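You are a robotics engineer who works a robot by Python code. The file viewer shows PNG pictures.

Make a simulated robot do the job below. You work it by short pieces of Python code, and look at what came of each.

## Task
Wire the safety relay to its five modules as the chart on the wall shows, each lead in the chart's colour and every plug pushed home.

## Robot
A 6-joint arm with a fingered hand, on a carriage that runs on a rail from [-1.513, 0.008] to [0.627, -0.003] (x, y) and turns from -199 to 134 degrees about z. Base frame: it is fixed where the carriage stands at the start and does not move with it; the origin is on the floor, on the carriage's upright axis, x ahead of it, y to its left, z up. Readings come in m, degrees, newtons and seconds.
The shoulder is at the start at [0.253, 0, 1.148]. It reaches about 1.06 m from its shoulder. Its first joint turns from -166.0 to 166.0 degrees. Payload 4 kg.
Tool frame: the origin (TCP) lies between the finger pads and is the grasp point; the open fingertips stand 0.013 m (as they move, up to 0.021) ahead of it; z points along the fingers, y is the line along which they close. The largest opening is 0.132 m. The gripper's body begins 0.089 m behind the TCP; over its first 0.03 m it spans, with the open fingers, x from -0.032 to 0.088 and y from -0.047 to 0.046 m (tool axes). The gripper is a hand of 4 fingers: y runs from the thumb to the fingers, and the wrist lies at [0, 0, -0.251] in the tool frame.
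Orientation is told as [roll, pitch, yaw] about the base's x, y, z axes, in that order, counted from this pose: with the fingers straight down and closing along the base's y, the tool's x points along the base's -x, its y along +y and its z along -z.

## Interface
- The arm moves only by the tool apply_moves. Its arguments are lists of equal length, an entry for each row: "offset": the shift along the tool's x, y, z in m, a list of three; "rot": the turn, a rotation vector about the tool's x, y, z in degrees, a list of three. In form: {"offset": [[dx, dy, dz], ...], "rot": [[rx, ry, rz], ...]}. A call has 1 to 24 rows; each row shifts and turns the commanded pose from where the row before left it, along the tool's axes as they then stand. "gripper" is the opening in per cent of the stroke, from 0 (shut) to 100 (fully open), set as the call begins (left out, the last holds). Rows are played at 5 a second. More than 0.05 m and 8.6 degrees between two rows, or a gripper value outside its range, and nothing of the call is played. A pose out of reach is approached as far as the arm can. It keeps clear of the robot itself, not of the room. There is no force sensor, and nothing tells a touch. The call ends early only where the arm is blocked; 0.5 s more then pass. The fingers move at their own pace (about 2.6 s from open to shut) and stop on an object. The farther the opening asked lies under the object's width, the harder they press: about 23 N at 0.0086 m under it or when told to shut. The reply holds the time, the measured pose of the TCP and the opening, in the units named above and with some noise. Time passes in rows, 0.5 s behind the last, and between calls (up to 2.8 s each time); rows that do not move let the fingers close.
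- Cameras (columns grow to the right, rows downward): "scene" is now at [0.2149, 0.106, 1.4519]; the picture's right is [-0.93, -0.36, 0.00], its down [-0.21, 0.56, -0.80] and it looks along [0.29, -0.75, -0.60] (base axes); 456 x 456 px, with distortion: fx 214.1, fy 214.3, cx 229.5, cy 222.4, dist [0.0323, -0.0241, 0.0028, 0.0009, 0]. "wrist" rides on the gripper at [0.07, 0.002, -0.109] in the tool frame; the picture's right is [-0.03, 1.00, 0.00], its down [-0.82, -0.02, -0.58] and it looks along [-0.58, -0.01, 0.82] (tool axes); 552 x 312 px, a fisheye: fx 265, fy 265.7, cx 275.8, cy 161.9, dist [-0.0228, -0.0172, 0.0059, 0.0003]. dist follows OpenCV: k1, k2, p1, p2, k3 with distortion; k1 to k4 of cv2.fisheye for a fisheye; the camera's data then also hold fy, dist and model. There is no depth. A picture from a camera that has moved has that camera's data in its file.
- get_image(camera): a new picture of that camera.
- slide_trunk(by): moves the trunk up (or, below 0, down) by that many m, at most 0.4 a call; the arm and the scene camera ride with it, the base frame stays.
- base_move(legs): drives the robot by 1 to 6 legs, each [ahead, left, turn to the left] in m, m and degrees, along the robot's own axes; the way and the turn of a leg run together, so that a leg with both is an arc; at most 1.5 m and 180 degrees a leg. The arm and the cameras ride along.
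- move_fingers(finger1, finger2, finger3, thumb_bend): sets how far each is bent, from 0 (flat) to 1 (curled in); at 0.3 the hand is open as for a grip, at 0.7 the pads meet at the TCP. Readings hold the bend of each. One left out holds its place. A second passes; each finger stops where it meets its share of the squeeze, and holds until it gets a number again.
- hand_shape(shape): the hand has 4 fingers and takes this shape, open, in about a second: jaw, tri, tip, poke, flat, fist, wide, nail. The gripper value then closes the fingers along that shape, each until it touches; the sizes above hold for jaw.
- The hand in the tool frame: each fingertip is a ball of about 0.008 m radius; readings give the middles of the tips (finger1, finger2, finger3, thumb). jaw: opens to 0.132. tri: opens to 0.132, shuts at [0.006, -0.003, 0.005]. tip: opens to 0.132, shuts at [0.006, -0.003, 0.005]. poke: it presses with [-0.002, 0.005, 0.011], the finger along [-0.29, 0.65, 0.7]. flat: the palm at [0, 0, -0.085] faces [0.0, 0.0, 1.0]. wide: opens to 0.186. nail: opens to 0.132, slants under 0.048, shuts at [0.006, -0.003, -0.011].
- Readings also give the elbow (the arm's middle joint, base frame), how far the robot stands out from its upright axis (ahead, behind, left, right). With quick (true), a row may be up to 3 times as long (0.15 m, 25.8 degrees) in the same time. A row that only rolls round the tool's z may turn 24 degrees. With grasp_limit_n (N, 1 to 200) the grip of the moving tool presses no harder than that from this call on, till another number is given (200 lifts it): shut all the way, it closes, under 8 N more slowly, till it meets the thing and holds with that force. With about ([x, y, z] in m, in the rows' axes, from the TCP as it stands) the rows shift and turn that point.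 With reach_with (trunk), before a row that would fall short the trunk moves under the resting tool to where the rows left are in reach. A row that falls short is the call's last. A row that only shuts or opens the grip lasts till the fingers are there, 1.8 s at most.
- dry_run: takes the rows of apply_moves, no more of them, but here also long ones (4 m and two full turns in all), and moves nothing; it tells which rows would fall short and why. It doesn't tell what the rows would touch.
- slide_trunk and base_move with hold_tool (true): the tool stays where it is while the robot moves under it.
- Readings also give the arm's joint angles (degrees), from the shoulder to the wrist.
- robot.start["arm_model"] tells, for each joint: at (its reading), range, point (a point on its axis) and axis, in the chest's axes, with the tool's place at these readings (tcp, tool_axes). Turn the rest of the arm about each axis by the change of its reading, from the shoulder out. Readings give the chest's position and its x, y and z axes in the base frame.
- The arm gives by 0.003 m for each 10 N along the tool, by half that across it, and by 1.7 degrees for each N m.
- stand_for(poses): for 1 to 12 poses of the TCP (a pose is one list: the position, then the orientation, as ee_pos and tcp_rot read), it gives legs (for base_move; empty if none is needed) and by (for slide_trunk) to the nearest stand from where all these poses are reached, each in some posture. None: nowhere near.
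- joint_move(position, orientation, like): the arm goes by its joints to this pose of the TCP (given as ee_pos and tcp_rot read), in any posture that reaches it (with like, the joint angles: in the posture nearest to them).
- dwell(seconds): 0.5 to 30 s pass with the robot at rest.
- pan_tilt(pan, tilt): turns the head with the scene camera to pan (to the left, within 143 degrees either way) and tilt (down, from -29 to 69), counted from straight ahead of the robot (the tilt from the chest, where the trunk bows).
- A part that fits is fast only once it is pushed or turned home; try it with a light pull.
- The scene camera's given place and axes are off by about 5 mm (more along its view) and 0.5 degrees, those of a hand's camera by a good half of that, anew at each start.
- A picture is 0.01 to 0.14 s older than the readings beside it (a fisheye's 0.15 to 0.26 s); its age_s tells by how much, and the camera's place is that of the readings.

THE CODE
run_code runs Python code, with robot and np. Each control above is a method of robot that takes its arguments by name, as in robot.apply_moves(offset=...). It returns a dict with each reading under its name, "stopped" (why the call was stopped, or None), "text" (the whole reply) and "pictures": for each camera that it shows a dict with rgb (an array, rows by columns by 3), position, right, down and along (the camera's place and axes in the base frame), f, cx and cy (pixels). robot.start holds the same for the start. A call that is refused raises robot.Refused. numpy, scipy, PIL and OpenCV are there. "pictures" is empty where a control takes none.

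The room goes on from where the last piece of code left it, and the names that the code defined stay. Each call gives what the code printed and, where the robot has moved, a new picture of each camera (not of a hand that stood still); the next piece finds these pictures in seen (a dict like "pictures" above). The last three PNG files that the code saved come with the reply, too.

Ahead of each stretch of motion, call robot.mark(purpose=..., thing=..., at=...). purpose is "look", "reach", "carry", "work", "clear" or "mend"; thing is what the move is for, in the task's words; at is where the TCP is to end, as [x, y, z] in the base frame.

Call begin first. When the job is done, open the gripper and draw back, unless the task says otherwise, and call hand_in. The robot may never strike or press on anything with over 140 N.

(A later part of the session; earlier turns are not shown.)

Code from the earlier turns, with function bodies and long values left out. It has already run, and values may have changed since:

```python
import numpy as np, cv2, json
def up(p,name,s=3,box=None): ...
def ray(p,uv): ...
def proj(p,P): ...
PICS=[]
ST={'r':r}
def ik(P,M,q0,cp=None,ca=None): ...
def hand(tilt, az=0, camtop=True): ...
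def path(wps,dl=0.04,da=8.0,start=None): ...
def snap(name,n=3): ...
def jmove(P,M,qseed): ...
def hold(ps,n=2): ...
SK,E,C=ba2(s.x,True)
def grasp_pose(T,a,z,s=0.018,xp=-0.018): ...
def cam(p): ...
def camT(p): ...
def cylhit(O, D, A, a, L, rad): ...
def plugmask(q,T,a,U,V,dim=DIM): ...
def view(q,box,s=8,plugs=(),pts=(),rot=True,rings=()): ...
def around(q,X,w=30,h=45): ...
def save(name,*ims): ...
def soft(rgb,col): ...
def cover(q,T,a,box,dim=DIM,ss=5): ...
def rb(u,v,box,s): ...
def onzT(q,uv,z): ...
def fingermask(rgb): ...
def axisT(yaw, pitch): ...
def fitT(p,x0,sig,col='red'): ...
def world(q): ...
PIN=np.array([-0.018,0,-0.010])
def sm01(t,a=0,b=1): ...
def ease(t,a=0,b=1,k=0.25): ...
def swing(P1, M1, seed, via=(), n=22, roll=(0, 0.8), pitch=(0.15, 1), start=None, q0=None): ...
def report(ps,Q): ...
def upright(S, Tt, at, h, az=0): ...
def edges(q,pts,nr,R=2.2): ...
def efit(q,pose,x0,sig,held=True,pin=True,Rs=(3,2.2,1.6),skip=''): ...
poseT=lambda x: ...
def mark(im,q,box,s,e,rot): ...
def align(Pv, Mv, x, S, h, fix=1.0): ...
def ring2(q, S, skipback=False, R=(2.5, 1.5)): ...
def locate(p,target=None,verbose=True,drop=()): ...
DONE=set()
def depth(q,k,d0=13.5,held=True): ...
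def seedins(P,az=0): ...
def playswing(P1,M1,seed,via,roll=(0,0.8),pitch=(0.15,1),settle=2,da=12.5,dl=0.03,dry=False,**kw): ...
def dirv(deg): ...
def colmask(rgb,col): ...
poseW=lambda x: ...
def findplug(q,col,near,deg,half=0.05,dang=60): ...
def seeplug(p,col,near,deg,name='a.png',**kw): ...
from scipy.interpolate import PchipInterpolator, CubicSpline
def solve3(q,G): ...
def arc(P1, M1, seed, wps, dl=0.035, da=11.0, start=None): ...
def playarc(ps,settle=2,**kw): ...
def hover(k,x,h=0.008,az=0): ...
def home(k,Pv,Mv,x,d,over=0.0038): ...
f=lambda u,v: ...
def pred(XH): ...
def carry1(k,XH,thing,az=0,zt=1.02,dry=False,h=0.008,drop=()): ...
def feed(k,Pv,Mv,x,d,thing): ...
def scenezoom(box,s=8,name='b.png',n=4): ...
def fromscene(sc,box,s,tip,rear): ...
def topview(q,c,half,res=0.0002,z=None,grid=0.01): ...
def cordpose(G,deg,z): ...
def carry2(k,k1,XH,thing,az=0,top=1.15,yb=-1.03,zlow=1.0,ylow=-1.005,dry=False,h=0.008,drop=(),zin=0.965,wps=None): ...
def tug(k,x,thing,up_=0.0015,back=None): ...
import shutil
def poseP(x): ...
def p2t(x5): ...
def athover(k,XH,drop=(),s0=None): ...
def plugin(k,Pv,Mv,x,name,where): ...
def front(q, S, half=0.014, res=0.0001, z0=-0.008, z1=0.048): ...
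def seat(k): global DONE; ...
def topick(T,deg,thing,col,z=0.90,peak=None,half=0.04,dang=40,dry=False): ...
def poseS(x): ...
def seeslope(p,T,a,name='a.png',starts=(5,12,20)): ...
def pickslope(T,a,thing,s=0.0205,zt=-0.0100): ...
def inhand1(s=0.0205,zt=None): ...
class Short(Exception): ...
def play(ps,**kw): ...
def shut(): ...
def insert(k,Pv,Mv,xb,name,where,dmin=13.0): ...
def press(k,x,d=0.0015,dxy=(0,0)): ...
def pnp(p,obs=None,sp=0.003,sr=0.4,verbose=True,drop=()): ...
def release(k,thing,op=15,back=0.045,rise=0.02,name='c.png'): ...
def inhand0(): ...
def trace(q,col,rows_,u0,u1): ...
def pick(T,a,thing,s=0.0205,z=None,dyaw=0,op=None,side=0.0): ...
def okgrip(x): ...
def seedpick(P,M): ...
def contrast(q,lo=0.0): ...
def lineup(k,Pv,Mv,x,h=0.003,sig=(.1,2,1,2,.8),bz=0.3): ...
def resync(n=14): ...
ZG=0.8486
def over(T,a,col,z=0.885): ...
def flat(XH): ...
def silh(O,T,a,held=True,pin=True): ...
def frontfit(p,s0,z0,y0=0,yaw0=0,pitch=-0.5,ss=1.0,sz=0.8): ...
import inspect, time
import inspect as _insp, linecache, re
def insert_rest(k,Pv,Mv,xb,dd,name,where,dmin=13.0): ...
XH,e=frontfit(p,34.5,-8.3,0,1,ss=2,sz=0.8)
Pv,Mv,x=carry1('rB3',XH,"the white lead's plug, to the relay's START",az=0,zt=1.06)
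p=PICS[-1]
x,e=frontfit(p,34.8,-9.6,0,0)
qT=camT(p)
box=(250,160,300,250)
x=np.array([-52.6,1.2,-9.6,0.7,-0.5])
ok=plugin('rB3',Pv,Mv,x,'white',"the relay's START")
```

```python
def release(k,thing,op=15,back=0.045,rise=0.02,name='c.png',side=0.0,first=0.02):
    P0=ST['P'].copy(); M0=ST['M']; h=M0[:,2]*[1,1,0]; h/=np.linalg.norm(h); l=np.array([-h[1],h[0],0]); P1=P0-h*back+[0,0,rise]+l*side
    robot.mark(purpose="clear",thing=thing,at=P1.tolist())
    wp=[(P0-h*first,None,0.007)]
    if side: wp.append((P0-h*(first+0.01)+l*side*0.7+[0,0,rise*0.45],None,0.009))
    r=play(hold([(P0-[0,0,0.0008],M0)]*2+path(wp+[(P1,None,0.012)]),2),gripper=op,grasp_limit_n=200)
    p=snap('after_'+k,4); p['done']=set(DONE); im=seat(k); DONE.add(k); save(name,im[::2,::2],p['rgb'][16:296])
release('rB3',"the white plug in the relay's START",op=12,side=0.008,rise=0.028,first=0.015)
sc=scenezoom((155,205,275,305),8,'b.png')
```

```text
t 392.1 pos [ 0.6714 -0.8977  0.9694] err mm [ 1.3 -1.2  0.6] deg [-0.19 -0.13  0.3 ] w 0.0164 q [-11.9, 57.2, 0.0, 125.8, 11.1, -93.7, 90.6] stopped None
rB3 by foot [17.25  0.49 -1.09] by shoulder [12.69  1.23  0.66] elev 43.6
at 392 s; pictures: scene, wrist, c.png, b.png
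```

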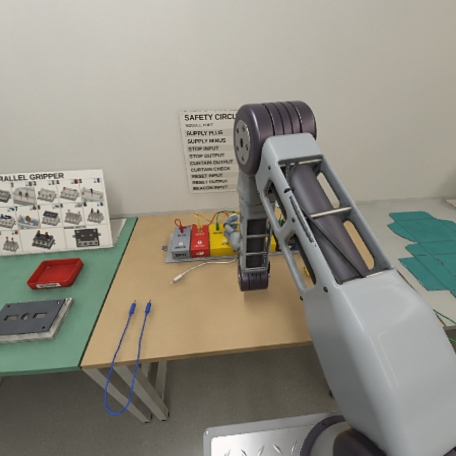

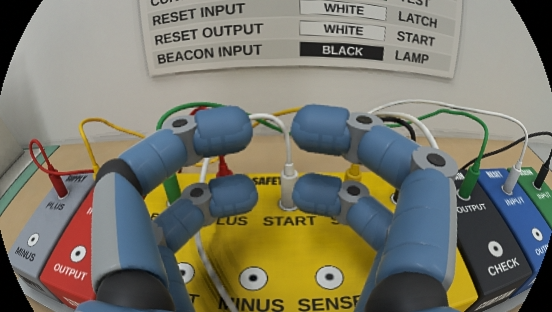

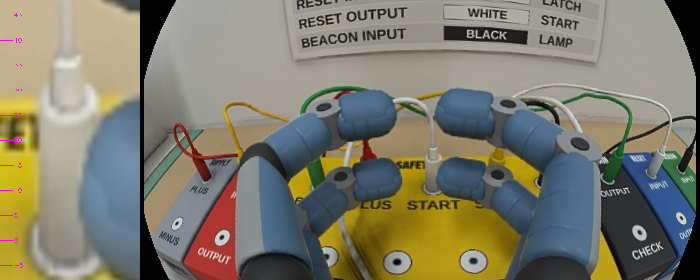

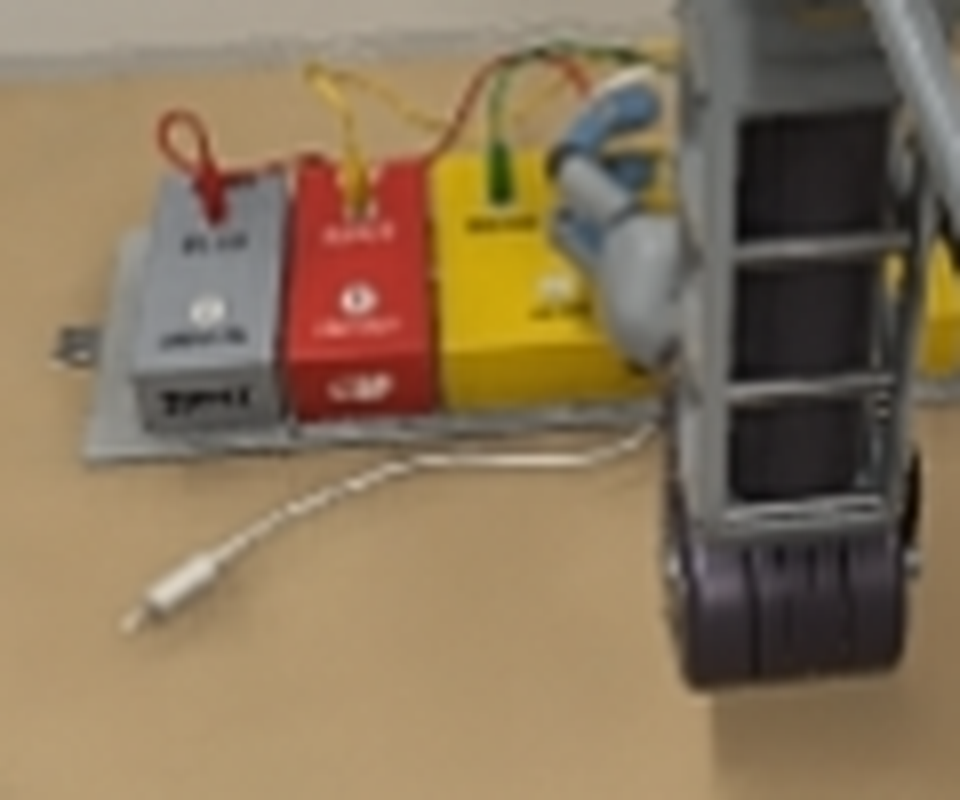

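```python
T,deg=fromscene(sc,(155,205),8,(122,632),(222,562))
print([ (j['range']) for j in robot.start['arm_model']['joints']] if 'joints' in robot.start['arm_model'] else robot.start['arm_model'])
G=T-dirv(deg)*0.0345
for dg in (20,24,28,32,36,40,44,48):
    P1,M1=grasp_pose(G+dirv(dg)*0.0345,dirv(dg),0.86,0.0205)
    print(dg,[ (np.round(q_,1).tolist(),round(e_,4)) for q_,e_ in (ik(P1,M1,[-34,45,0,100,0,35,s_]) for s_ in (165,-165))])
```

```text
[ 0.9235 -0.7266  0.858 ] 39.775105806069895 0.04979675298627364
{'at': [115.47, 10.66, 0.0, 114.14, 0.01, 55.2, 154.52], 'range': [[-164.0, 164.0], [-84.0, 118.0], [0.0, 0.0], [2.0, 147.0], [-164.0, 164.0], [-115.0, 115.0], [-172.0, 172.0]], 'point': [[0.0, 0.0, -0.1625], [0.0, 0.0, 0.0], [-0.0101, -0.0212, 0.125], [-0.0507, -0.1063, 0.4093], [-0.103, -0.2162, 0.3735], [-0.1933, -0.4057, 0.2276], [-0.1933, -0.4057, 0.1576]], 'axis': [[0.0, 0.0, -1.0], [0.9028, -0.4301, 0.0], [0.0, 0.0, 0.0], [0.9028, -0.4301, 0.0], [-0.3531, -0.7413, -0.5707], [0.9028, -0.4301, 0.0001], [0.0001, 0.0, -1.0]], 'slides': [False, False, False, False, False, False, False], 'tcp': [-0.1932, -0.4057, -0.0238], 'tool_axes': [[-1.0, 0.0, -0.0001], [0.0, 1.0, 0.0], [0.0001, 0.0, -1.0]]}
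20 [([-27.2, 46.7, 0.0, 102.3, 13.5, 29.6, 172.0], np.float64(0.1343)), ([-30.5, 47.3, 0.0, 99.9, 0.0, 32.7, -170.0], np.float64(0.0))]
24 [([-27.9, 47.1, 0.0, 101.2, 10.3, 31.0, 172.0], np.float64(0.1063)), ([-30.9, 47.4, 0.0, 99.7, -1.4, 32.8, -172.0], np.float64(0.0156))]
28 [([-28.6, 47.3, 0.0, 100.2, 7.3, 32.0, 172.0], np.float64(0.077)), ([-31.7, 47.5, 0.0, 99.7, -4.4, 32.7, -172.0], np.float64(0.0467))]
32 [([-29.3, 47.6, 0.0, 99.4, 4.3, 32.8, 172.0], np.float64(0.0467)), ([-32.4, 47.5, 0.0, 99.9, -7.3, 32.2, -172.0], np.float64(0.0775))]
36 [([-30.1, 47.8, 0.0, 98.9, 1.4, 33.3, 172.0], np.float64(0.0157)), ([-33.1, 47.4, 0.0, 100.4, -10.3, 31.4, -172.0], np.float64(0.1076))]
40 [([-30.5, 47.9, 0.0, 98.7, 0.0, 33.5, 170.0], np.float64(0.0)), ([-33.8, 47.2, 0.0, 101.1, -13.4, 30.3, -172.0], np.float64(0.1368))]
44 [([-30.5, 48.0, 0.0, 98.4, 0.0, 33.6, 166.0], np.float64(0.0)), ([-34.4, 47.0, 0.0, 102.0, -16.7, 28.9, -172.0], np.float64(0.1648))]
48 [([-30.6, 48.1, 0.0, 98.1, 0.0, 33.8, 162.1], np.float64(0.0)), ([-35.0, 46.8, 0.0, 103.0, -20.0, 27.3, -172.0], np.float64(0.1911))]
at 392 s; pictures: none, as the robot has not moved
```

```python
G=T-dirv(deg)*0.0345; thing="the white lead's second plug"
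topick(G+dirv(41)*0.0345,41,thing,'white',z=0.895,dry=True,peak=1.0)
T,a=topick(G+dirv(41)*0.0345,41,thing,'white',z=0.895,half=0.02,dang=20,peak=1.0)
```

```text
[ 0.673 -0.885  0.955] wrist z 0.979 [-12.  55. 127.  11. -91.  91.] 0.005 2.1
[ 0.681 -0.878  0.968] wrist z 1.018 [-13.  49. 130.  10. -82.  92.] 0.015 6.4
[ 0.699 -0.865  0.988] wrist z 1.077 [-13.  40. 132.   9. -65.  95.] 0.027 10.6
[ 0.725 -0.848  1.   ] wrist z 1.131 [-15.  33. 131.   8. -46. 100.] 0.03 12.8
[ 0.755 -0.829  0.998] wrist z 1.166 [-17.  29. 128.   6. -28. 106.] 0.035 12.8
[ 0.789 -0.81   0.991] wrist z 1.188 [-20.  28. 124.   5. -11. 115.] 0.039 12.6
[ 0.822 -0.792  0.981] wrist z 1.199 [-23.  30. 118.   4.   3. 125.] 0.039 12.4
[ 0.853 -0.775  0.968] wrist z 1.200 [-26.  33. 112.   2.  16. 137.] 0.038 12.7
[ 0.875 -0.762  0.95 ] wrist z 1.188 [-28.  37. 106.   1.  27. 149.] 0.033 12.7
[ 0.888 -0.754  0.926] wrist z 1.166 [-29.  41. 102.   1.  33. 160.] 0.029 10.6
[ 0.895 -0.75   0.91 ] wrist z 1.151 [-30.  44. 100.   0.  36. 167.] 0.018 6.4
[ 0.897 -0.749  0.905] wrist z 1.146 [-31.  44.  99.   0.  37. 169.] 0.006 2.1
t 394.4 pos [ 0.8126 -0.816   0.9828] err mm [-70.8 -55.5  87.8] deg [-31.98  -2.35  33.  ] w 0.0164 q [-22.1, 29.1, 0.0, 119.7, 18.2, -0.6, 108.5] stopped None
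Traceback (most recent call last):
  File "code130", line 3, in <module>
    T,a=topick(G+dirv(41)*0.0345,41,thing,'white',z=0.895,half=0.02,dang=20,peak=1.0)
        ~~~~~~^^^^^^^^^^^^^^^^^^^^^^^^^^^^^^^^^^^^^^^^^^^^^^^^^^^^^^^^^^^^^^^^^^^^^^^
  File "code81", line 11, in topick
    r=playarc(ps,settle=3); p=snap('pre_'+col)
  File "code42", line 39, in playarc
    return play(ps,**kw)
  File "code85", line 12, in play
    ST['P'],ST['M']=meas(r); raise Short(r['text'])
                             ^^^^^^^^^^^^^^^^^^^^^^
Short: time: 394.4
ee_pos: [0.8126, -0.816, 0.9828]
tcp_rot: [-20.0, 25.0, 70.4]
grip_width: 0.0164
shape: nail
bend: [0.71, 0.71, 0.71, 0.56]
fingertips: [[0.0173, 0.0142, -0.0112], [-0.0181, 0.0157, -0.0111], [-0.0176, -0.016, -0.0103], [0.019, -0.0157, -0.0104]]
joint angles: [-22.1, 29.1, 0.0, 119.7, 18.2, -0.6, 108.5]
elbow: [0.6802, -0.481, 1.5012]
out of reach, approached as far as the arm can: row 7 (row 7: the arm can't take that pose from this posture; short by 0.01 m and 3.0 degrees)
joints allow a turn about the tool's z of: [210.0, -360.0]
trunk travel left (down, up): [-0.463, 0.165]
robot x, y, heading: [0.5897, -0.0037, -90.2]
stands out: [0.84, 0.3, 0.29, 2.337]
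chest position: [0.592, -0.2562, 1.1482]
chest axes: [[-0.0087, -1.0, -0.0001], [1.0, -0.0087, 0.0], [0.0, -0.0001, 1.0]]
head pan, tilt: [-5.1, 38.0]
at 394 s; pictures: scene, wrist
```

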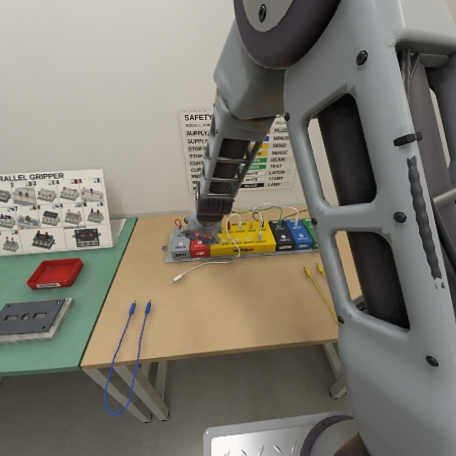

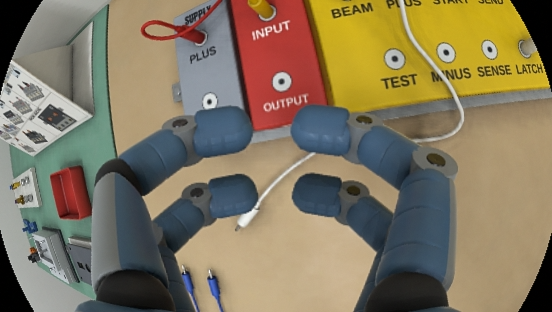

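```python
P1,M1=grasp_pose(G+dirv(41)*0.0345,dirv(41),0.895,0.0205); qb,e=ik(P1,M1,[-31,44,0,99,0,37,169]); qa=np.array(ST['r']['joint angles']); print(qb,e)
for f_ in np.linspace(0,1,8):
    P_,M_=world(qa+(qb-qa)*f_); print(P_.round(3),M_[:,2].round(2))
p=snap('mid'); T2,a2=seeplug(p,'white',G[:2],40,half=0.025,dang=20)
```

```text
[-30.5218  44.3488   0.      98.8287  -0.003   36.8151 169.0219] 7.150296466452324e-13
[ 0.813 -0.817  0.985] [ 0.19 -0.49 -0.85]
[ 0.831 -0.81   0.969] [ 0.2  -0.42 -0.89]
[ 0.846 -0.803  0.954] [ 0.19 -0.34 -0.92]
[ 0.859 -0.794  0.94 ] [ 0.18 -0.26 -0.95]
[ 0.868 -0.786  0.927] [ 0.15 -0.19 -0.97]
[ 0.876 -0.777  0.915] [ 0.11 -0.12 -0.99]
[ 0.881 -0.768  0.904] [ 0.06 -0.06 -1.  ]
[ 0.883 -0.76   0.895] [-0.  0. -1.]
white plug [ 924.1 -729.    40.2] score 279 in tool [-160.9  -49.8   84.8]
at 394 s; pictures: a.png
```

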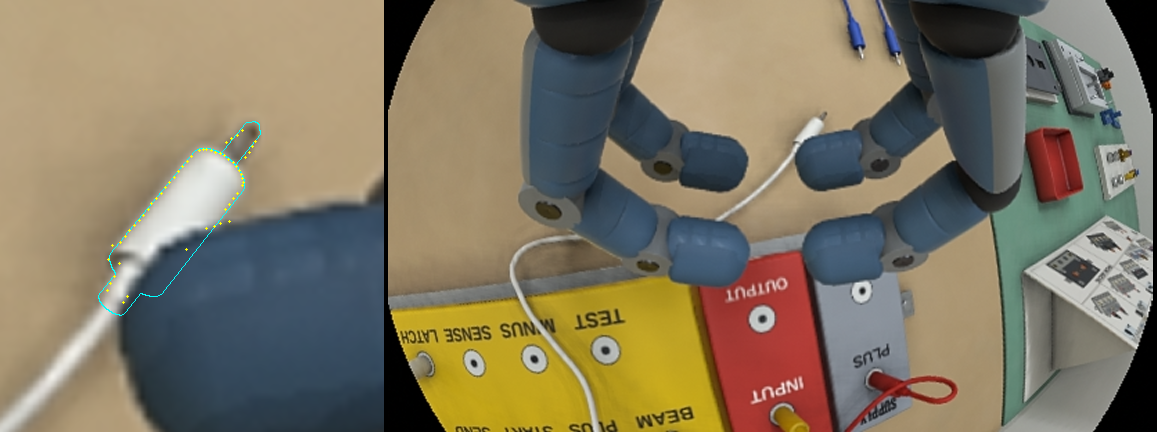

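```python
G=T2-a2*0.0345
P1,M1=grasp_pose(G+dirv(40.5)*0.0345,dirv(40.5),0.885,0.0205)
robot.mark(purpose="reach",thing=thing,at=[P1[0],P1[1],ZG])
r=jmove(P1,M1,[-31,44,0,99,0,37,169]); print(r['text'])
time.sleep(0.3)
p=snap('pre_white'); T,a=seeplug(p,'white',G[:2]+a2[:2]*0.006,40,half=0.015,dang=16); print(p.get('age_s'))
```

```text
ik [-30.  46.   0.  98.  -0.  36. 169.] 1.1512406698166933e-10
t 396.4 pos [ 0.884  -0.7625  0.8846] err mm [-0.   0.5 -0.4] deg [ 0.06 -0.08 -0.3 ] w 0.0164 q [-30.5, 45.6, 0.0, 98.2, 0.2, 36.3, 169.6] stopped None
time: 396.4
ee_pos: [0.884, -0.7625, 0.8846]
tcp_rot: [0.0, -0.1, 40.2]
grip_width: 0.0164
shape: nail
bend: [0.71, 0.71, 0.71, 0.56]
fingertips: [[0.0173, 0.0142, -0.0112], [-0.0181, 0.0157, -0.0111], [-0.0176, -0.016, -0.0103], [0.019, -0.0157, -0.0104]]
joint angles: [-30.5, 45.6, 0.0, 98.2, 0.2, 36.3, 169.6]
elbow: [0.7573, -0.5396, 1.4182]
trunk travel left (down, up): [-0.463, 0.165]
robot x, y, heading: [0.5897, -0.0037, -90.2]
stands out: [0.827, 0.3, 0.363, 2.337]
chest position: [0.592, -0.2563, 1.1482]
chest axes: [[-0.0087, -1.0, -0.0001], [1.0, -0.0087, 0.0], [0.0, -0.0001, 1.0]]
head pan, tilt: [-5.1, 38.0]
white plug [ 923.4 -729.5   40.8] score 303 in tool [-51.3  -0.2  26.7]
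0.228
at 396 s; pictures: scene, wrist, a.png
```

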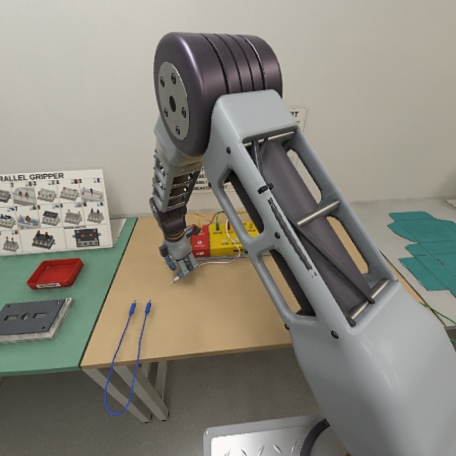

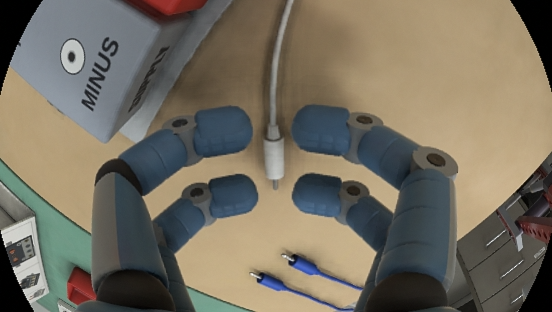

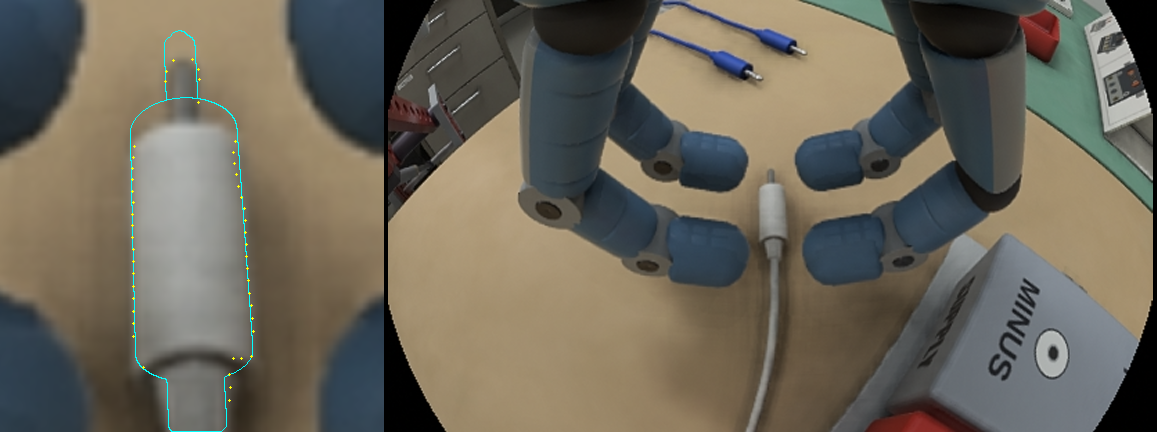

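```python
q=cam(p); x0=np.array([923.4-3.2*np.cos(np.radians(41)),-729.5-3.2*np.sin(np.radians(41)),40.8])
x_,e=efit(q,poseW,x0,[5,5,8],held=False); T,a=poseW(x_); print(x_.round(1),((p['M'].T@(T-p['P']))*1000).round(1))
box=around(q,T-a*0.025,32,36); save('a.png',mark(view(q,box,6,[(T,a)]),q,box,6,e,True))
Pn,Mn=resync(24)
```

```text
[ 921.3 -731.5   40.5] [-48.5  -0.4  26.7]
64 shift mm [-0.22  0.07  0.11] deg [-0.03 -0.    0.01] rms 0.47
at 396 s; pictures: scene, wrist, a.png
```

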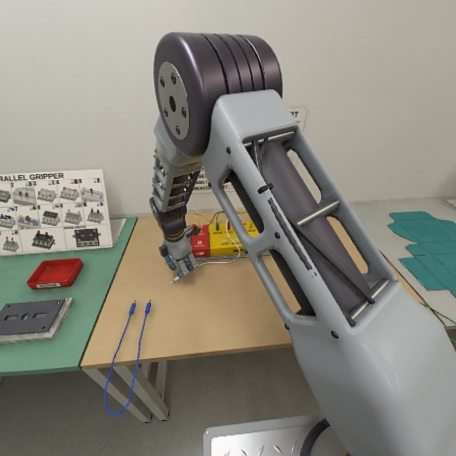

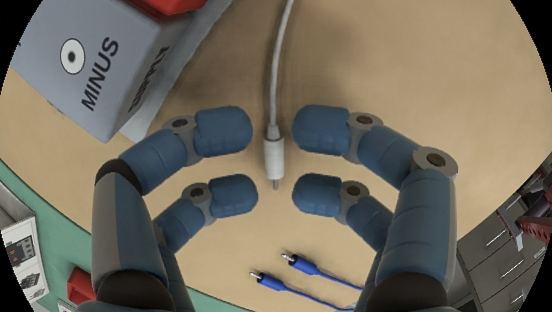

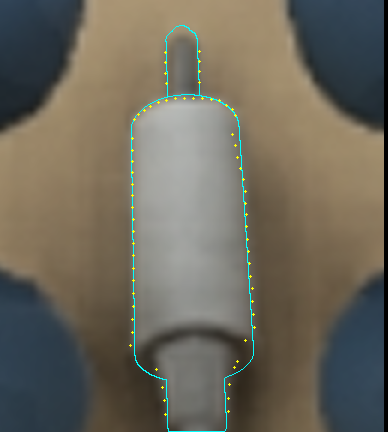

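```python
s_=_insp.getsource(arc)
old=s_[s_.index("    for i in range(1,n+1):\n        ci=ease"):]
new='''    best=None
    for dlt in (0,.1,-.1,.2,-.2,.3,-.3,.4,-.4,.5,-.5):
        cs=np.array([np.clip(ease(i/n,k=k)*c[-1]+dlt*np.sin(np.pi*i/n)**2,0,c[-1]) for i in range(1,n+1)])
        m=min(np.abs(np.interp(cs,c,QQ[:,5])).min(),9)
        if best is None or m>best[0]+0.05: best=(m,cs)
    for ci in best[1]:
        q=np.array([np.interp(ci,c,QQ[:,j]) for j in range(7)]); out.append(world(q)); Q.append(q)
    out[-1]=(P1,M1); return out,np.array(Q)
'''
ARC_SRC=s_.replace(old,new); exec(ARC_SRC)
XH=pick(T,a,thing,op=13); print(okgrip(XH))
p=PICS[-1]; XH,e=frontfit(p,34.5,-8.3,0,1,ss=2,sz=0.8); qT=camT(p); box=(250,160,300,250)
save('a.png',mark(view(qT,box,6,[poseT(XH)],rot=False),qT,box,6,e,False))
G0=ST['P']+ST['M']@PIN
WP=[(G0+[0,0,0.035],0,0),([0.81,-0.80,1.08],3,0.45),([0.62,-0.93,1.19],20,0.95),([0.51,-1.035,1.12],50,1),([0.455,-0.975,1.06],72,1),([0.432,-0.88,1.0],88,1)]
carry2('resF','rB3',XH,thing,az=0,wps=WP,dry=True)
```

```text
t 398.1 pos [ 0.8814 -0.7653  0.8482] err mm [-0.3  0.9 -0.4] deg [-0.08 -0.07  0.12] w 0.0167 q [-30.2, 49.3, 0.0, 97.7, 0.0, 32.9, 169.1] stopped None
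[[0.018, 0.016, -0.0112], [-0.0181, 0.0157, -0.0111], [-0.0183, -0.0171, -0.0103], [0.0188, -0.0174, -0.0107]]
t 399.7 pos [ 0.8814 -0.7652  0.8484] err mm [-0.3  1.  -0.2] deg [-0.08 -0.07  0.12] w 0.0007 q [-30.2, 49.3, 0.0, 97.7, 0.0, 32.9, 169.2] stopped None
[[0.0182, 0.0064, -0.01], [-0.0177, 0.0109, -0.011], [-0.0179, -0.0111, -0.0115], [0.0185, -0.0069, -0.01]]
in hand [-52.86   1.16 -11.22   1.11  -3.89] at pinch [34.94  0.48 -8.85] score 30.9
True
in hand [-54.1    1.14  -9.09   1.07  -0.51] at pinch [36.1   0.47 -8.77]
rows 26 farthest from first plug 0.305
[ 0.895 -0.754  0.865] wrist z 1.106 [-30.  49.  98.   0.  34. 169.] 0.007 0.0
[ 0.895 -0.754  0.885] wrist z 1.126 [-30.  47.  98.   0.  35. 169.] 0.02 0.0
[ 0.894 -0.755  0.918] wrist z 1.159 [-30.  43.  98.  -0.  39. 168.] 0.033 0.7
[ 0.885 -0.76   0.956] wrist z 1.197 [-29.  40.  97.  -0.  43. 164.] 0.039 3.6
[ 0.87  -0.768  0.992] wrist z 1.233 [-27.  37.  96.  -0.  47. 157.] 0.039 5.5
[ 0.851 -0.777  1.025] wrist z 1.266 [-26.  35.  95.  -0.  50. 149.] 0.039 6.5
[ 0.83  -0.789  1.056] wrist z 1.297 [-23.  32.  93.  -1.  53. 140.] 0.039 6.8
[ 0.806 -0.802  1.084] wrist z 1.326 [-21.  30.  93.  -1.  54. 132.] 0.039 6.4
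[ 0.78  -0.818  1.109] wrist z 1.350 [-18.  28.  92.  -1.  54. 124.] 0.039 5.9
[ 0.753 -0.836  1.131] wrist z 1.371 [-16.  27.  91.  -2.  54. 117.] 0.039 5.7
[ 0.723 -0.855  1.15 ] wrist z 1.390 [-13.  26.  89.  -2.  53. 110.] 0.04 5.5
[ 0.693 -0.876  1.168] wrist z 1.405 [-10.  26.  86.  -3.  53. 103.] 0.04 5.1
[ 0.661 -0.898  1.181] wrist z 1.417 [-8. 27. 84. -4. 53. 97.] 0.041 4.6
[ 0.629 -0.923  1.189] wrist z 1.422 [-5. 28. 80. -5. 52. 93.] 0.042 3.6
[ 0.598 -0.951  1.186] wrist z 1.414 [-3. 30. 78. -6. 49. 91.] 0.042 3.7
[ 0.571 -0.982  1.172] wrist z 1.390 [-1. 32. 79. -8. 40. 90.] 0.043 6.5
[ 0.544 -1.012  1.151] wrist z 1.352 [  1.  34.  82. -10.  27.  89.] 0.043 8.4
[ 0.515 -1.034  1.124] wrist z 1.297 [  4.  35.  88. -13.   8.  89.] 0.043 10.4
[ 0.483 -1.02   1.096] wrist z 1.236 [  8.  35.  99. -15. -13.  89.] 0.042 10.4
[ 0.462 -0.99   1.072] wrist z 1.182 [ 12.  36. 109. -18. -33.  89.] 0.044 8.6
[ 0.448 -0.956  1.048] wrist z 1.129 [ 16.  39. 116. -20. -51.  89.] 0.044 8.2
[ 0.438 -0.919  1.031] wrist z 1.087 [ 19.  42. 122. -21. -66.  89.] 0.044 6.7
[ 0.432 -0.885  1.007] wrist z 1.040 [ 22.  47. 126. -23. -80.  89.] 0.043 6.4
[ 0.432 -0.871  0.974] wrist z 0.995 [ 23.  53. 126. -23. -89.  89.] 0.036 3.8
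[ 0.432 -0.866  0.953] wrist z 0.970 [ 23.  57. 126. -23. -92.  89.] 0.022 1.4
[ 0.432 -0.865  0.946] wrist z 0.961 [ 23.  58. 125. -24. -93.  89.] 0.007 0.4
at 400 s; pictures: scene, wrist, a.png
```

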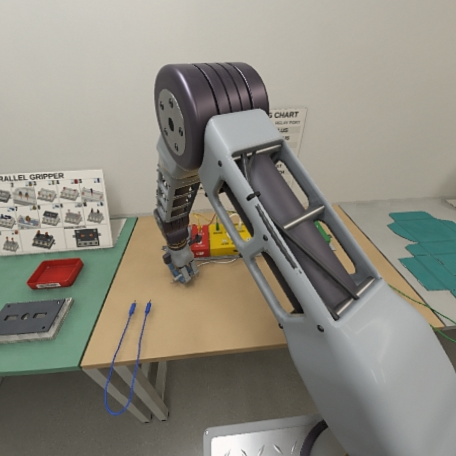

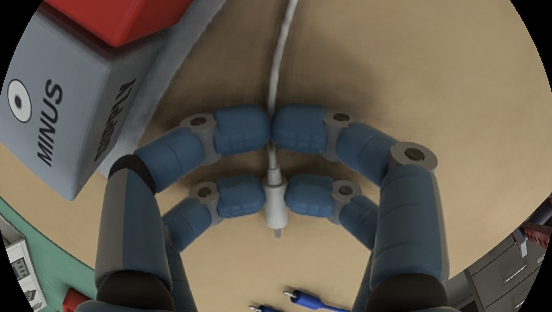

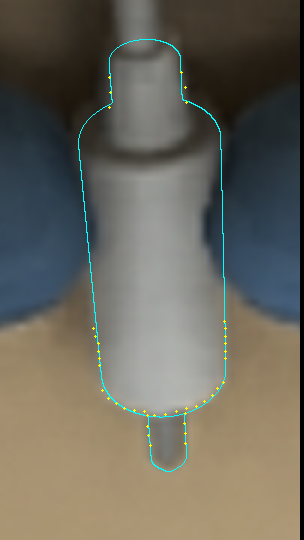

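```python
XH=np.array([-53.5,1.1,-9.8,1.0,-0.5])
Pv,Mv,x=carry2('resF','rB3',XH,"the white lead's second plug, to RESET OUTPUT",az=0,wps=WP)
shutil.copy('a.png','b.png')
p=PICS[-1]; x,e=frontfit(p,35.4,-9.8,0,0); qT=camT(p); box=(250,160,300,250)
save('a.png',mark(view(qT,box,6,[poseT(x)],rot=False),qT,box,6,e,False))
```

```text
rows 26 farthest from first plug 0.305
t 403.2 pos [ 0.5969 -0.9708  1.1846] err mm [-1.5  1.1  0.9] deg [ 0.31 -0.23  0.33] w 0.0 q [-2.6, 30.3, 0.0, 77.6, -5.8, 49.5, 90.7] stopped None
t 406.1 pos [ 0.4344 -0.8744  0.963 ] err mm [ 1.9  1.1 -0. ] deg [0.16 0.19 0.2 ] w 0.0 q [22.8, 58.0, 0.0, 125.2, -23.5, -93.3, 88.2] stopped None
[[0.0182, 0.0064, -0.01], [-0.0174, 0.0113, -0.0119], [-0.0185, -0.0099, -0.0119], [0.0194, -0.0068, -0.0098]]
rings ['rF2', 'rF3', 'resF'] worst px 0.0
in hand [-53.45   1.39  -9.29   2.07  -0.64] at pinch [35.47  0.11 -8.89] score 21.6
tip - socket mm [-0.91  1.07  8.55] lean [-2.6  0.2]
in hand [-52.72   1.44  -9.88   2.07  -0.5 ] at pinch [34.74  0.19 -9.58]
at 406 s; pictures: scene, wrist, b.png, a.png
```

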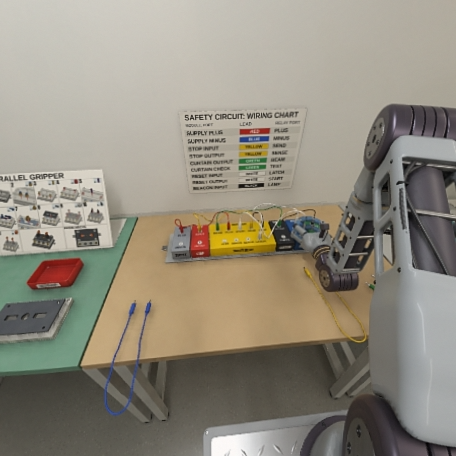

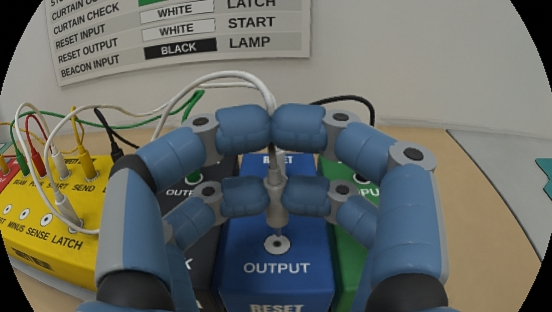

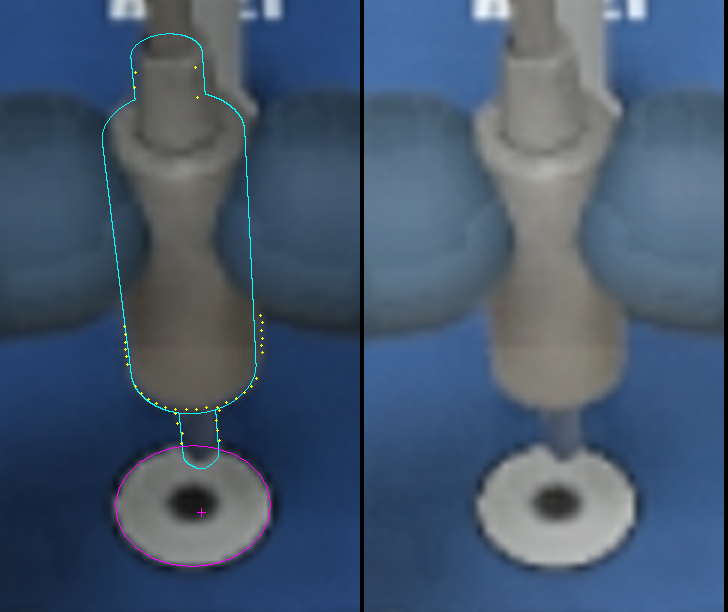

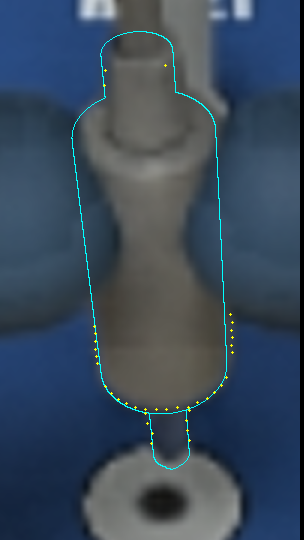

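```python
x=np.array([-52.8,1.45,-10.1,0.8,-0.5])
robot.mark(purpose="carry",thing="the white lead's second plug, to RESET OUTPUT",at=(ST['P']-[0,0,0.006]).tolist())
Pv,Mv,xb,err,ok=lineup('resF',Pv,Mv,x,sig=(.05,1,.3,.5,.2))
if ok and np.linalg.norm(err[:2])<0.002: ok=insert('resF',Pv,Mv,xb,'white',"RESET OUTPUT"); print(ok)
```

```text
tip - socket mm [-0.97  1.58  9.19] lean deg [-1.4  0.1]
t 407.3 pos [ 0.4322 -0.875   0.9563] err mm [ 0.   2.  -0.6] deg [0.05 0.09 0.11] w 0.0 q [22.9, 59.1, 0.0, 124.3, -23.6, -93.7, 89.7] stopped None
rings ['rF2', 'rF3', 'resF'] worst px 0.1
in hand [-52.8    1.25  -9.69   0.78  -0.52]
tip - socket mm [-0.86  0.03  3.09]
tip - socket mm [-0.86  0.03  3.09] lean deg [ 0.1 -0.1]
t 409.0 pos [ 0.4339 -0.8768  0.9472] err mm [0.8 0.2 0.4] deg [0.04 0.09 0.21] w 0.0 q [22.7, 60.1, 0.0, 123.8, -23.4, -94.1, 89.4] stopped None
[[0.0182, 0.0064, -0.01], [-0.0174, 0.0113, -0.0119], [-0.0185, -0.0099, -0.0119], [0.0194, -0.0068, -0.0098]]
rings ['rF2', 'rF3', 'resF'] worst px 0.0
in hand [-52.64   1.29  -9.75   1.96  -0.54]
tip - socket mm [ 0.47 -0.88 -4.68] lean [-1.  -0.1] | unslipped [ 0.51 -0.94 -4.83]
depth 9.78 hand z 0.9496
t 410.9 pos [ 0.4329 -0.8767  0.939 ] err mm [ 0.2 -0.3  5. ] deg [-0.08  0.05  0.31] w 0.0 q [22.8, 61.6, 0.0, 123.0, -23.5, -94.8, 89.1] stopped None
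[[0.0182, 0.0064, -0.01], [-0.0174, 0.0113, -0.0119], [-0.0185, -0.0099, -0.0119], [0.0194, -0.0068, -0.0098]]
rings ['rF2', 'rF3', 'resF'] worst px 0.1
in hand [-52.62   1.38  -9.8    1.95  -0.57]
tip - socket mm [  0.08  -0.56 -14.54] lean [-1.  -0.1] | unslipped [  0.22  -0.68 -14.71]
depth 13.88 hand z 0.9397
t 411.8 pos [ 0.433  -0.8765  0.9388] err mm [ 0.3 -0.1  6.3] deg [-0.09  0.18  0.1 ] w 0.0 q [22.8, 61.7, 0.0, 123.0, -23.5, -95.0, 89.0] stopped None
rings ['rF2', 'rF3', 'resF'] worst px 0.0
in hand [-52.53   1.3   -9.75   1.86  -0.64]
tip - socket mm [  0.17  -0.09 -14.23] lean [-1.  -0.1] | unslipped [  0.23  -0.16 -14.5 ]
depth 14.03 hand z 0.9399
t 412.7 pos [ 0.4328 -0.8763  0.9394] err mm [0.1 0.1 0.5] deg [0.23 0.01 0.01] w 0.0 q [22.8, 61.3, 0.0, 123.3, -23.6, -94.6, 89.2] stopped None
t 414.3 pos [ 0.4323 -0.8756  0.9412] err mm [-0.4  0.8  0.5] deg [0.18 0.03 0.11] w 0.0004 q [22.9, 61.3, 0.0, 123.3, -23.6, -94.7, 89.2] stopped None
[[0.0177, 0.0063, -0.0093], [-0.0177, 0.0117, -0.011], [-0.0188, -0.0105, -0.0114], [0.0191, -0.0079, -0.0098]]
rings ['rF2', 'rF3', 'resF'] worst px 0.1
after pull: depth 14.06 hand z 0.9411
RESULT resF 14.03 14.06
True
at 414 s; pictures: scene, wrist, c.png, a.png, b.png
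```

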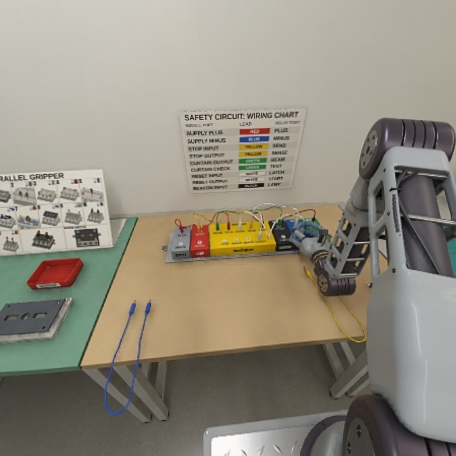

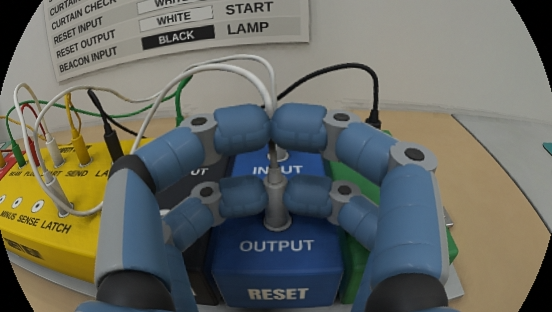

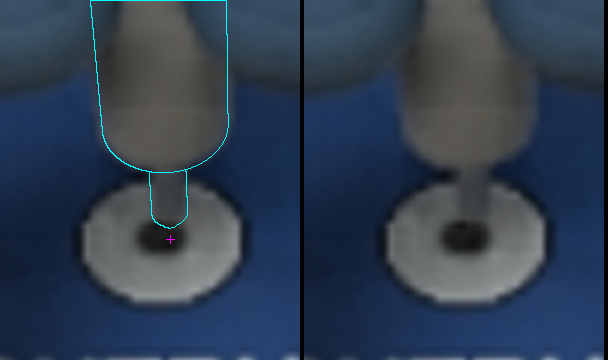

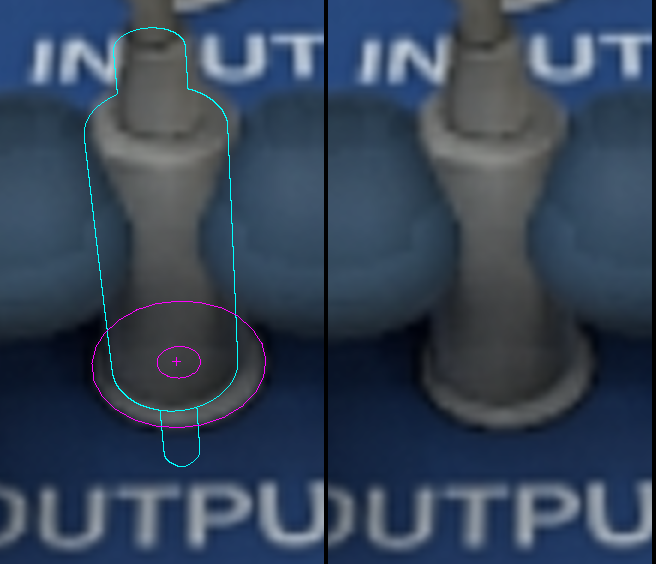

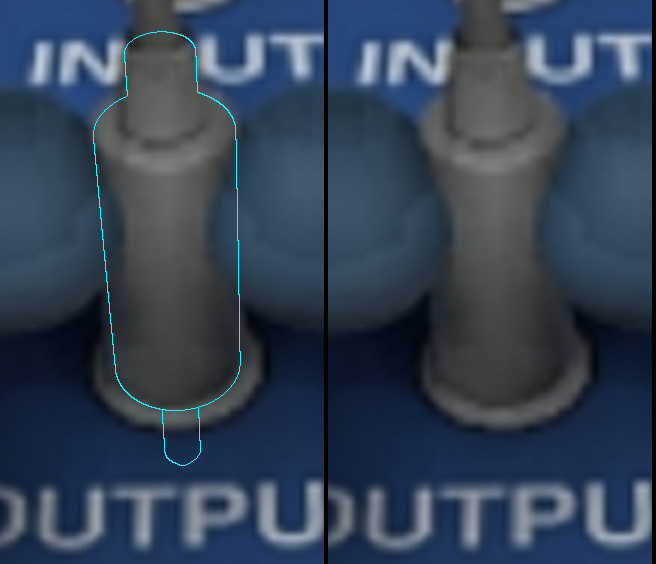

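```python
release('resF',"the white plug in RESET OUTPUT",op=15)
sc=scenezoom((200,195,340,275),7,'b.png',n=8)
p=PICS[-1]; up(p,'a.png',4,(0,40,276,280))
```

```text
t 417.0 pos [ 0.4327 -0.8308  0.9624] err mm [-0.   0.6  1.7] deg [0.07 0.08 0.21] w 0.0191 q [25.6, 58.2, 0.0, 131.1, -26.6, -98.8, 86.9] stopped None
resF by foot [16.56 -0.03  0.59] by shoulder [12.61 -0.57 -0.31] elev 42.1
at 417 s; pictures: scene, wrist, c.png, b.png, a.png
```

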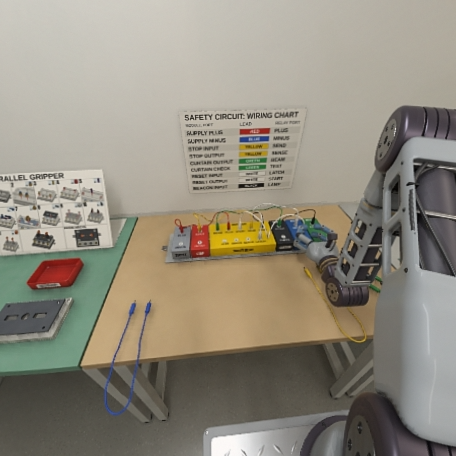

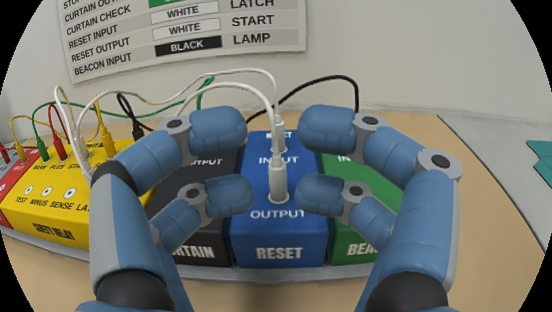

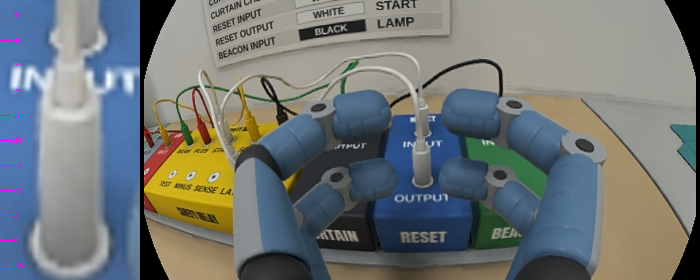

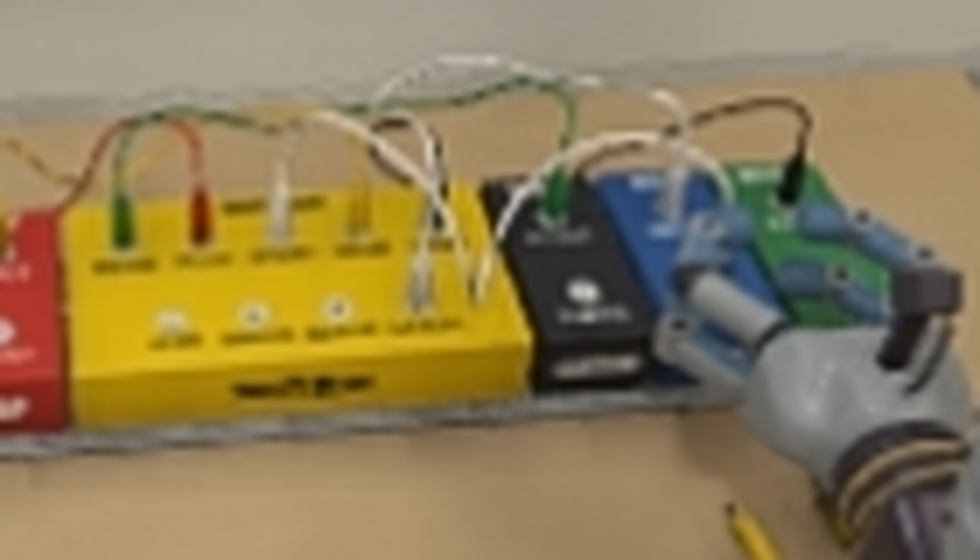

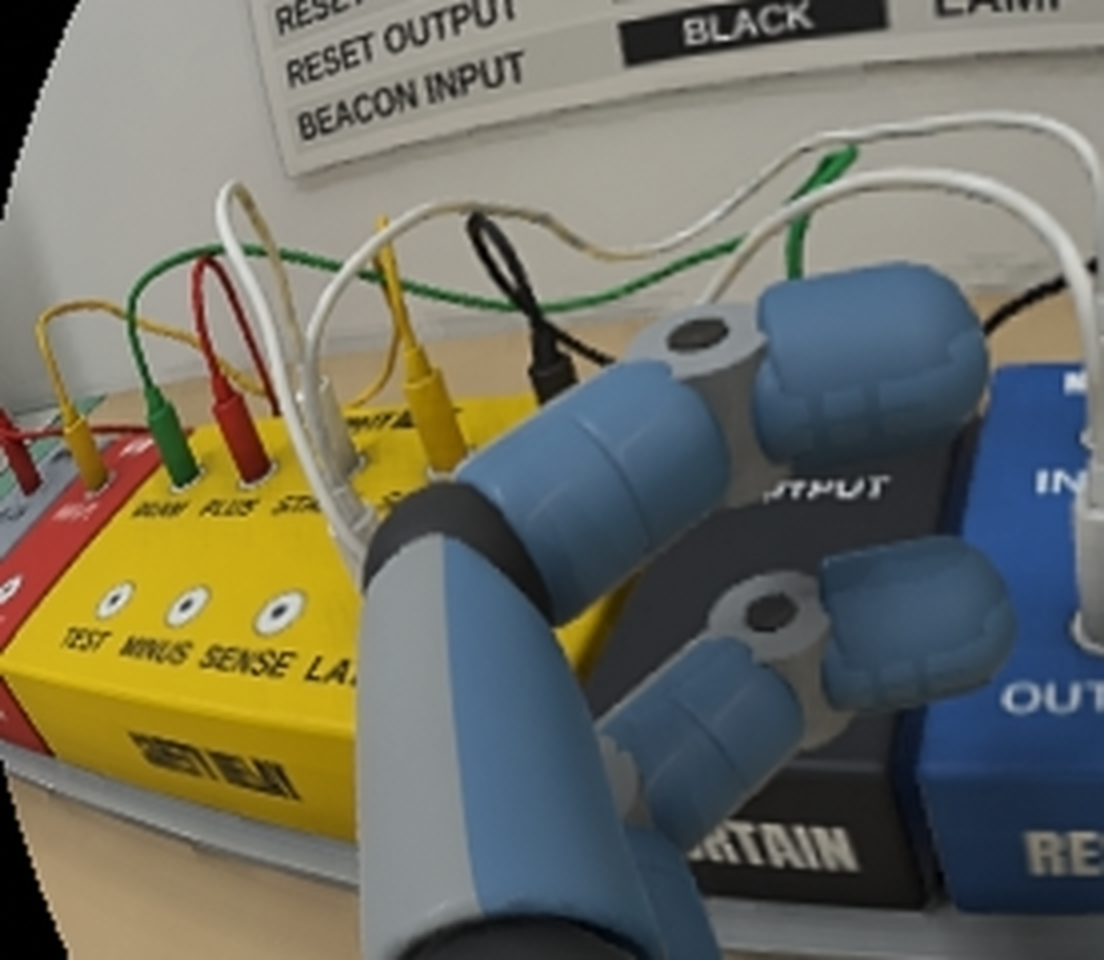

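```python
pA=[p for p in PICS if p['name']=='pull_resF'][-1]; pB=PICS[-1]
up(pA,'a.png',4,(0,40,290,260))
for k_ in ['rF3','rF4','curF','resF','rB3']: print(k_,((proj(sc,SK[k_])[0]+0.5-[200,195])*7).round(0))
```

```text
rF3 [350. 308.]
rF4 [432. 303.]
curF [599. 293.]
resF [724. 286.]
rB3 [293. 234.]
at 417 s; pictures: a.png
```

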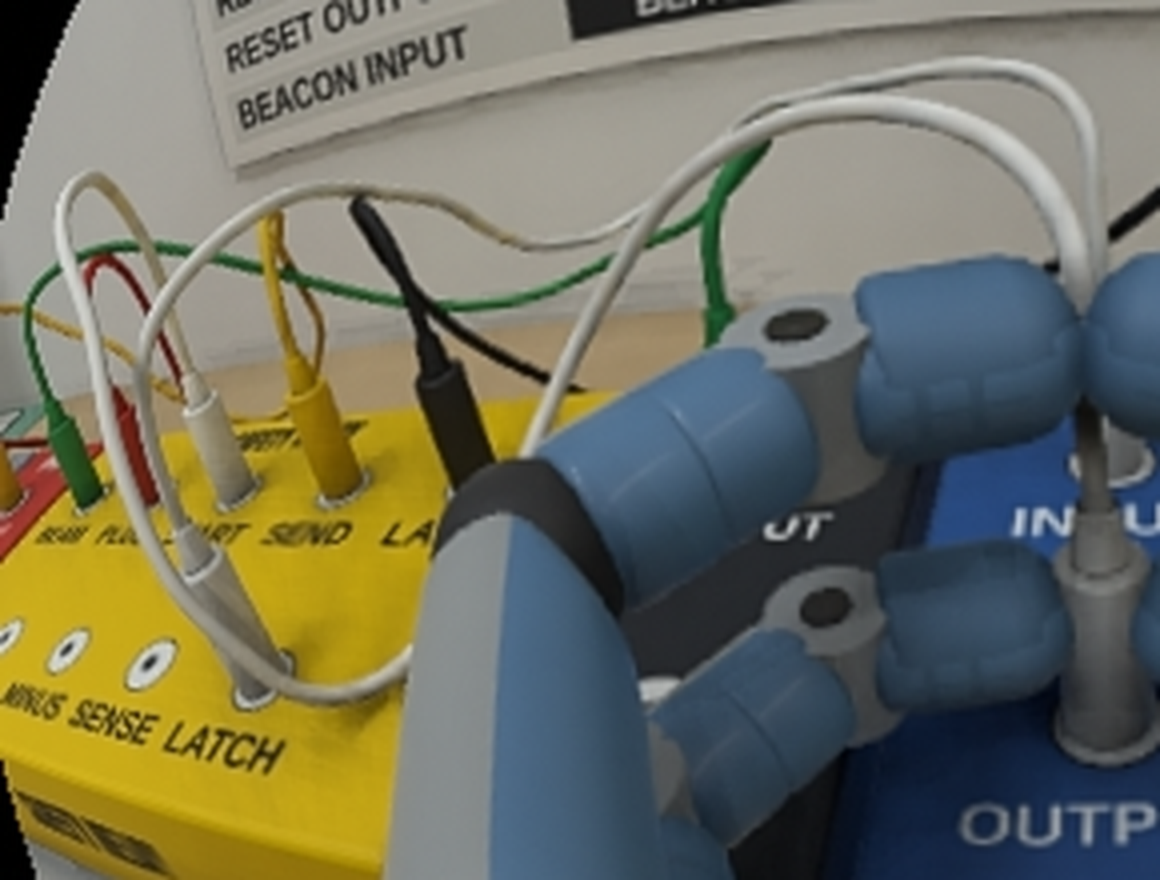

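```python
def dens(pts,n=200):
    pts=np.array(pts,float); u=np.r_[0,np.cumsum(np.linalg.norm(np.diff(pts,axis=0),axis=1))]; return PchipInterpolator(u,pts)(np.linspace(0,u[-1],n))
def match(pa,ua,pb,ub):
    da=ray(pa,ua); db=ray(pb,ub); out=[]
    for d in da:
        n=np.cross(d,db); dist=np.abs(n@(pb['position']-pa['position']))/np.linalg.norm(n,axis=1); j=dist.argmin()
        A=np.c_[d,-db[j]]; t=np.linalg.lstsq(A,pb['position']-pa['position'],rcond=None)[0]; out.append(np.r_[pa['position']+d*t[0],dist[j]*1000])
    return np.array(out)
S2=lambda L:(np.array(L,float)+[14,0])/7+[200,195]-0.5; W2=lambda L:np.array(L,float)/4+[0,40]-0.5
qA=cam(pA)
print(match(sc,S2([(315,118),(360,135),(410,170),(445,215),(465,265),(478,300)]),qA,dens(W2([(120,195),(90,178),(65,210),(85,320),(115,450),(165,570),(240,660),(320,695),(400,665)]))).round(3))
print(match(sc,S2([(490,270),(505,215),(540,170),(590,143),(640,135),(690,150),(720,185)]),qA,dens(W2([(400,665),(480,560),(530,450),(580,330),(650,210),(740,135),(860,103),(960,130),(1040,200),(1075,280)]))).round(3))
sc2=scenezoom((290,250,400,360),8,'b.png',n=8)
```

```text
[[ 0.647 -0.92   0.992  0.226]
 [ 0.628 -0.894  0.999  0.206]
 [ 0.605 -0.875  0.988  0.159]
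 [ 0.588 -0.861  0.969  0.139]
 [ 0.577 -0.851  0.943  0.166]
 [ 0.563 -0.864  0.906  0.013]]
[[ 0.55  -0.887  0.906  0.285]
 [ 0.537 -0.913  0.923  0.103]
 [ 0.519 -0.921  0.948  0.424]
 [ 0.495 -0.916  0.969  0.025]
 [ 0.441 -0.972  0.93   0.222]
 [ 0.452 -0.887  0.982  0.053]
 [ 0.455 -0.843  0.992  0.1  ]]
at 417 s; pictures: b.png
```

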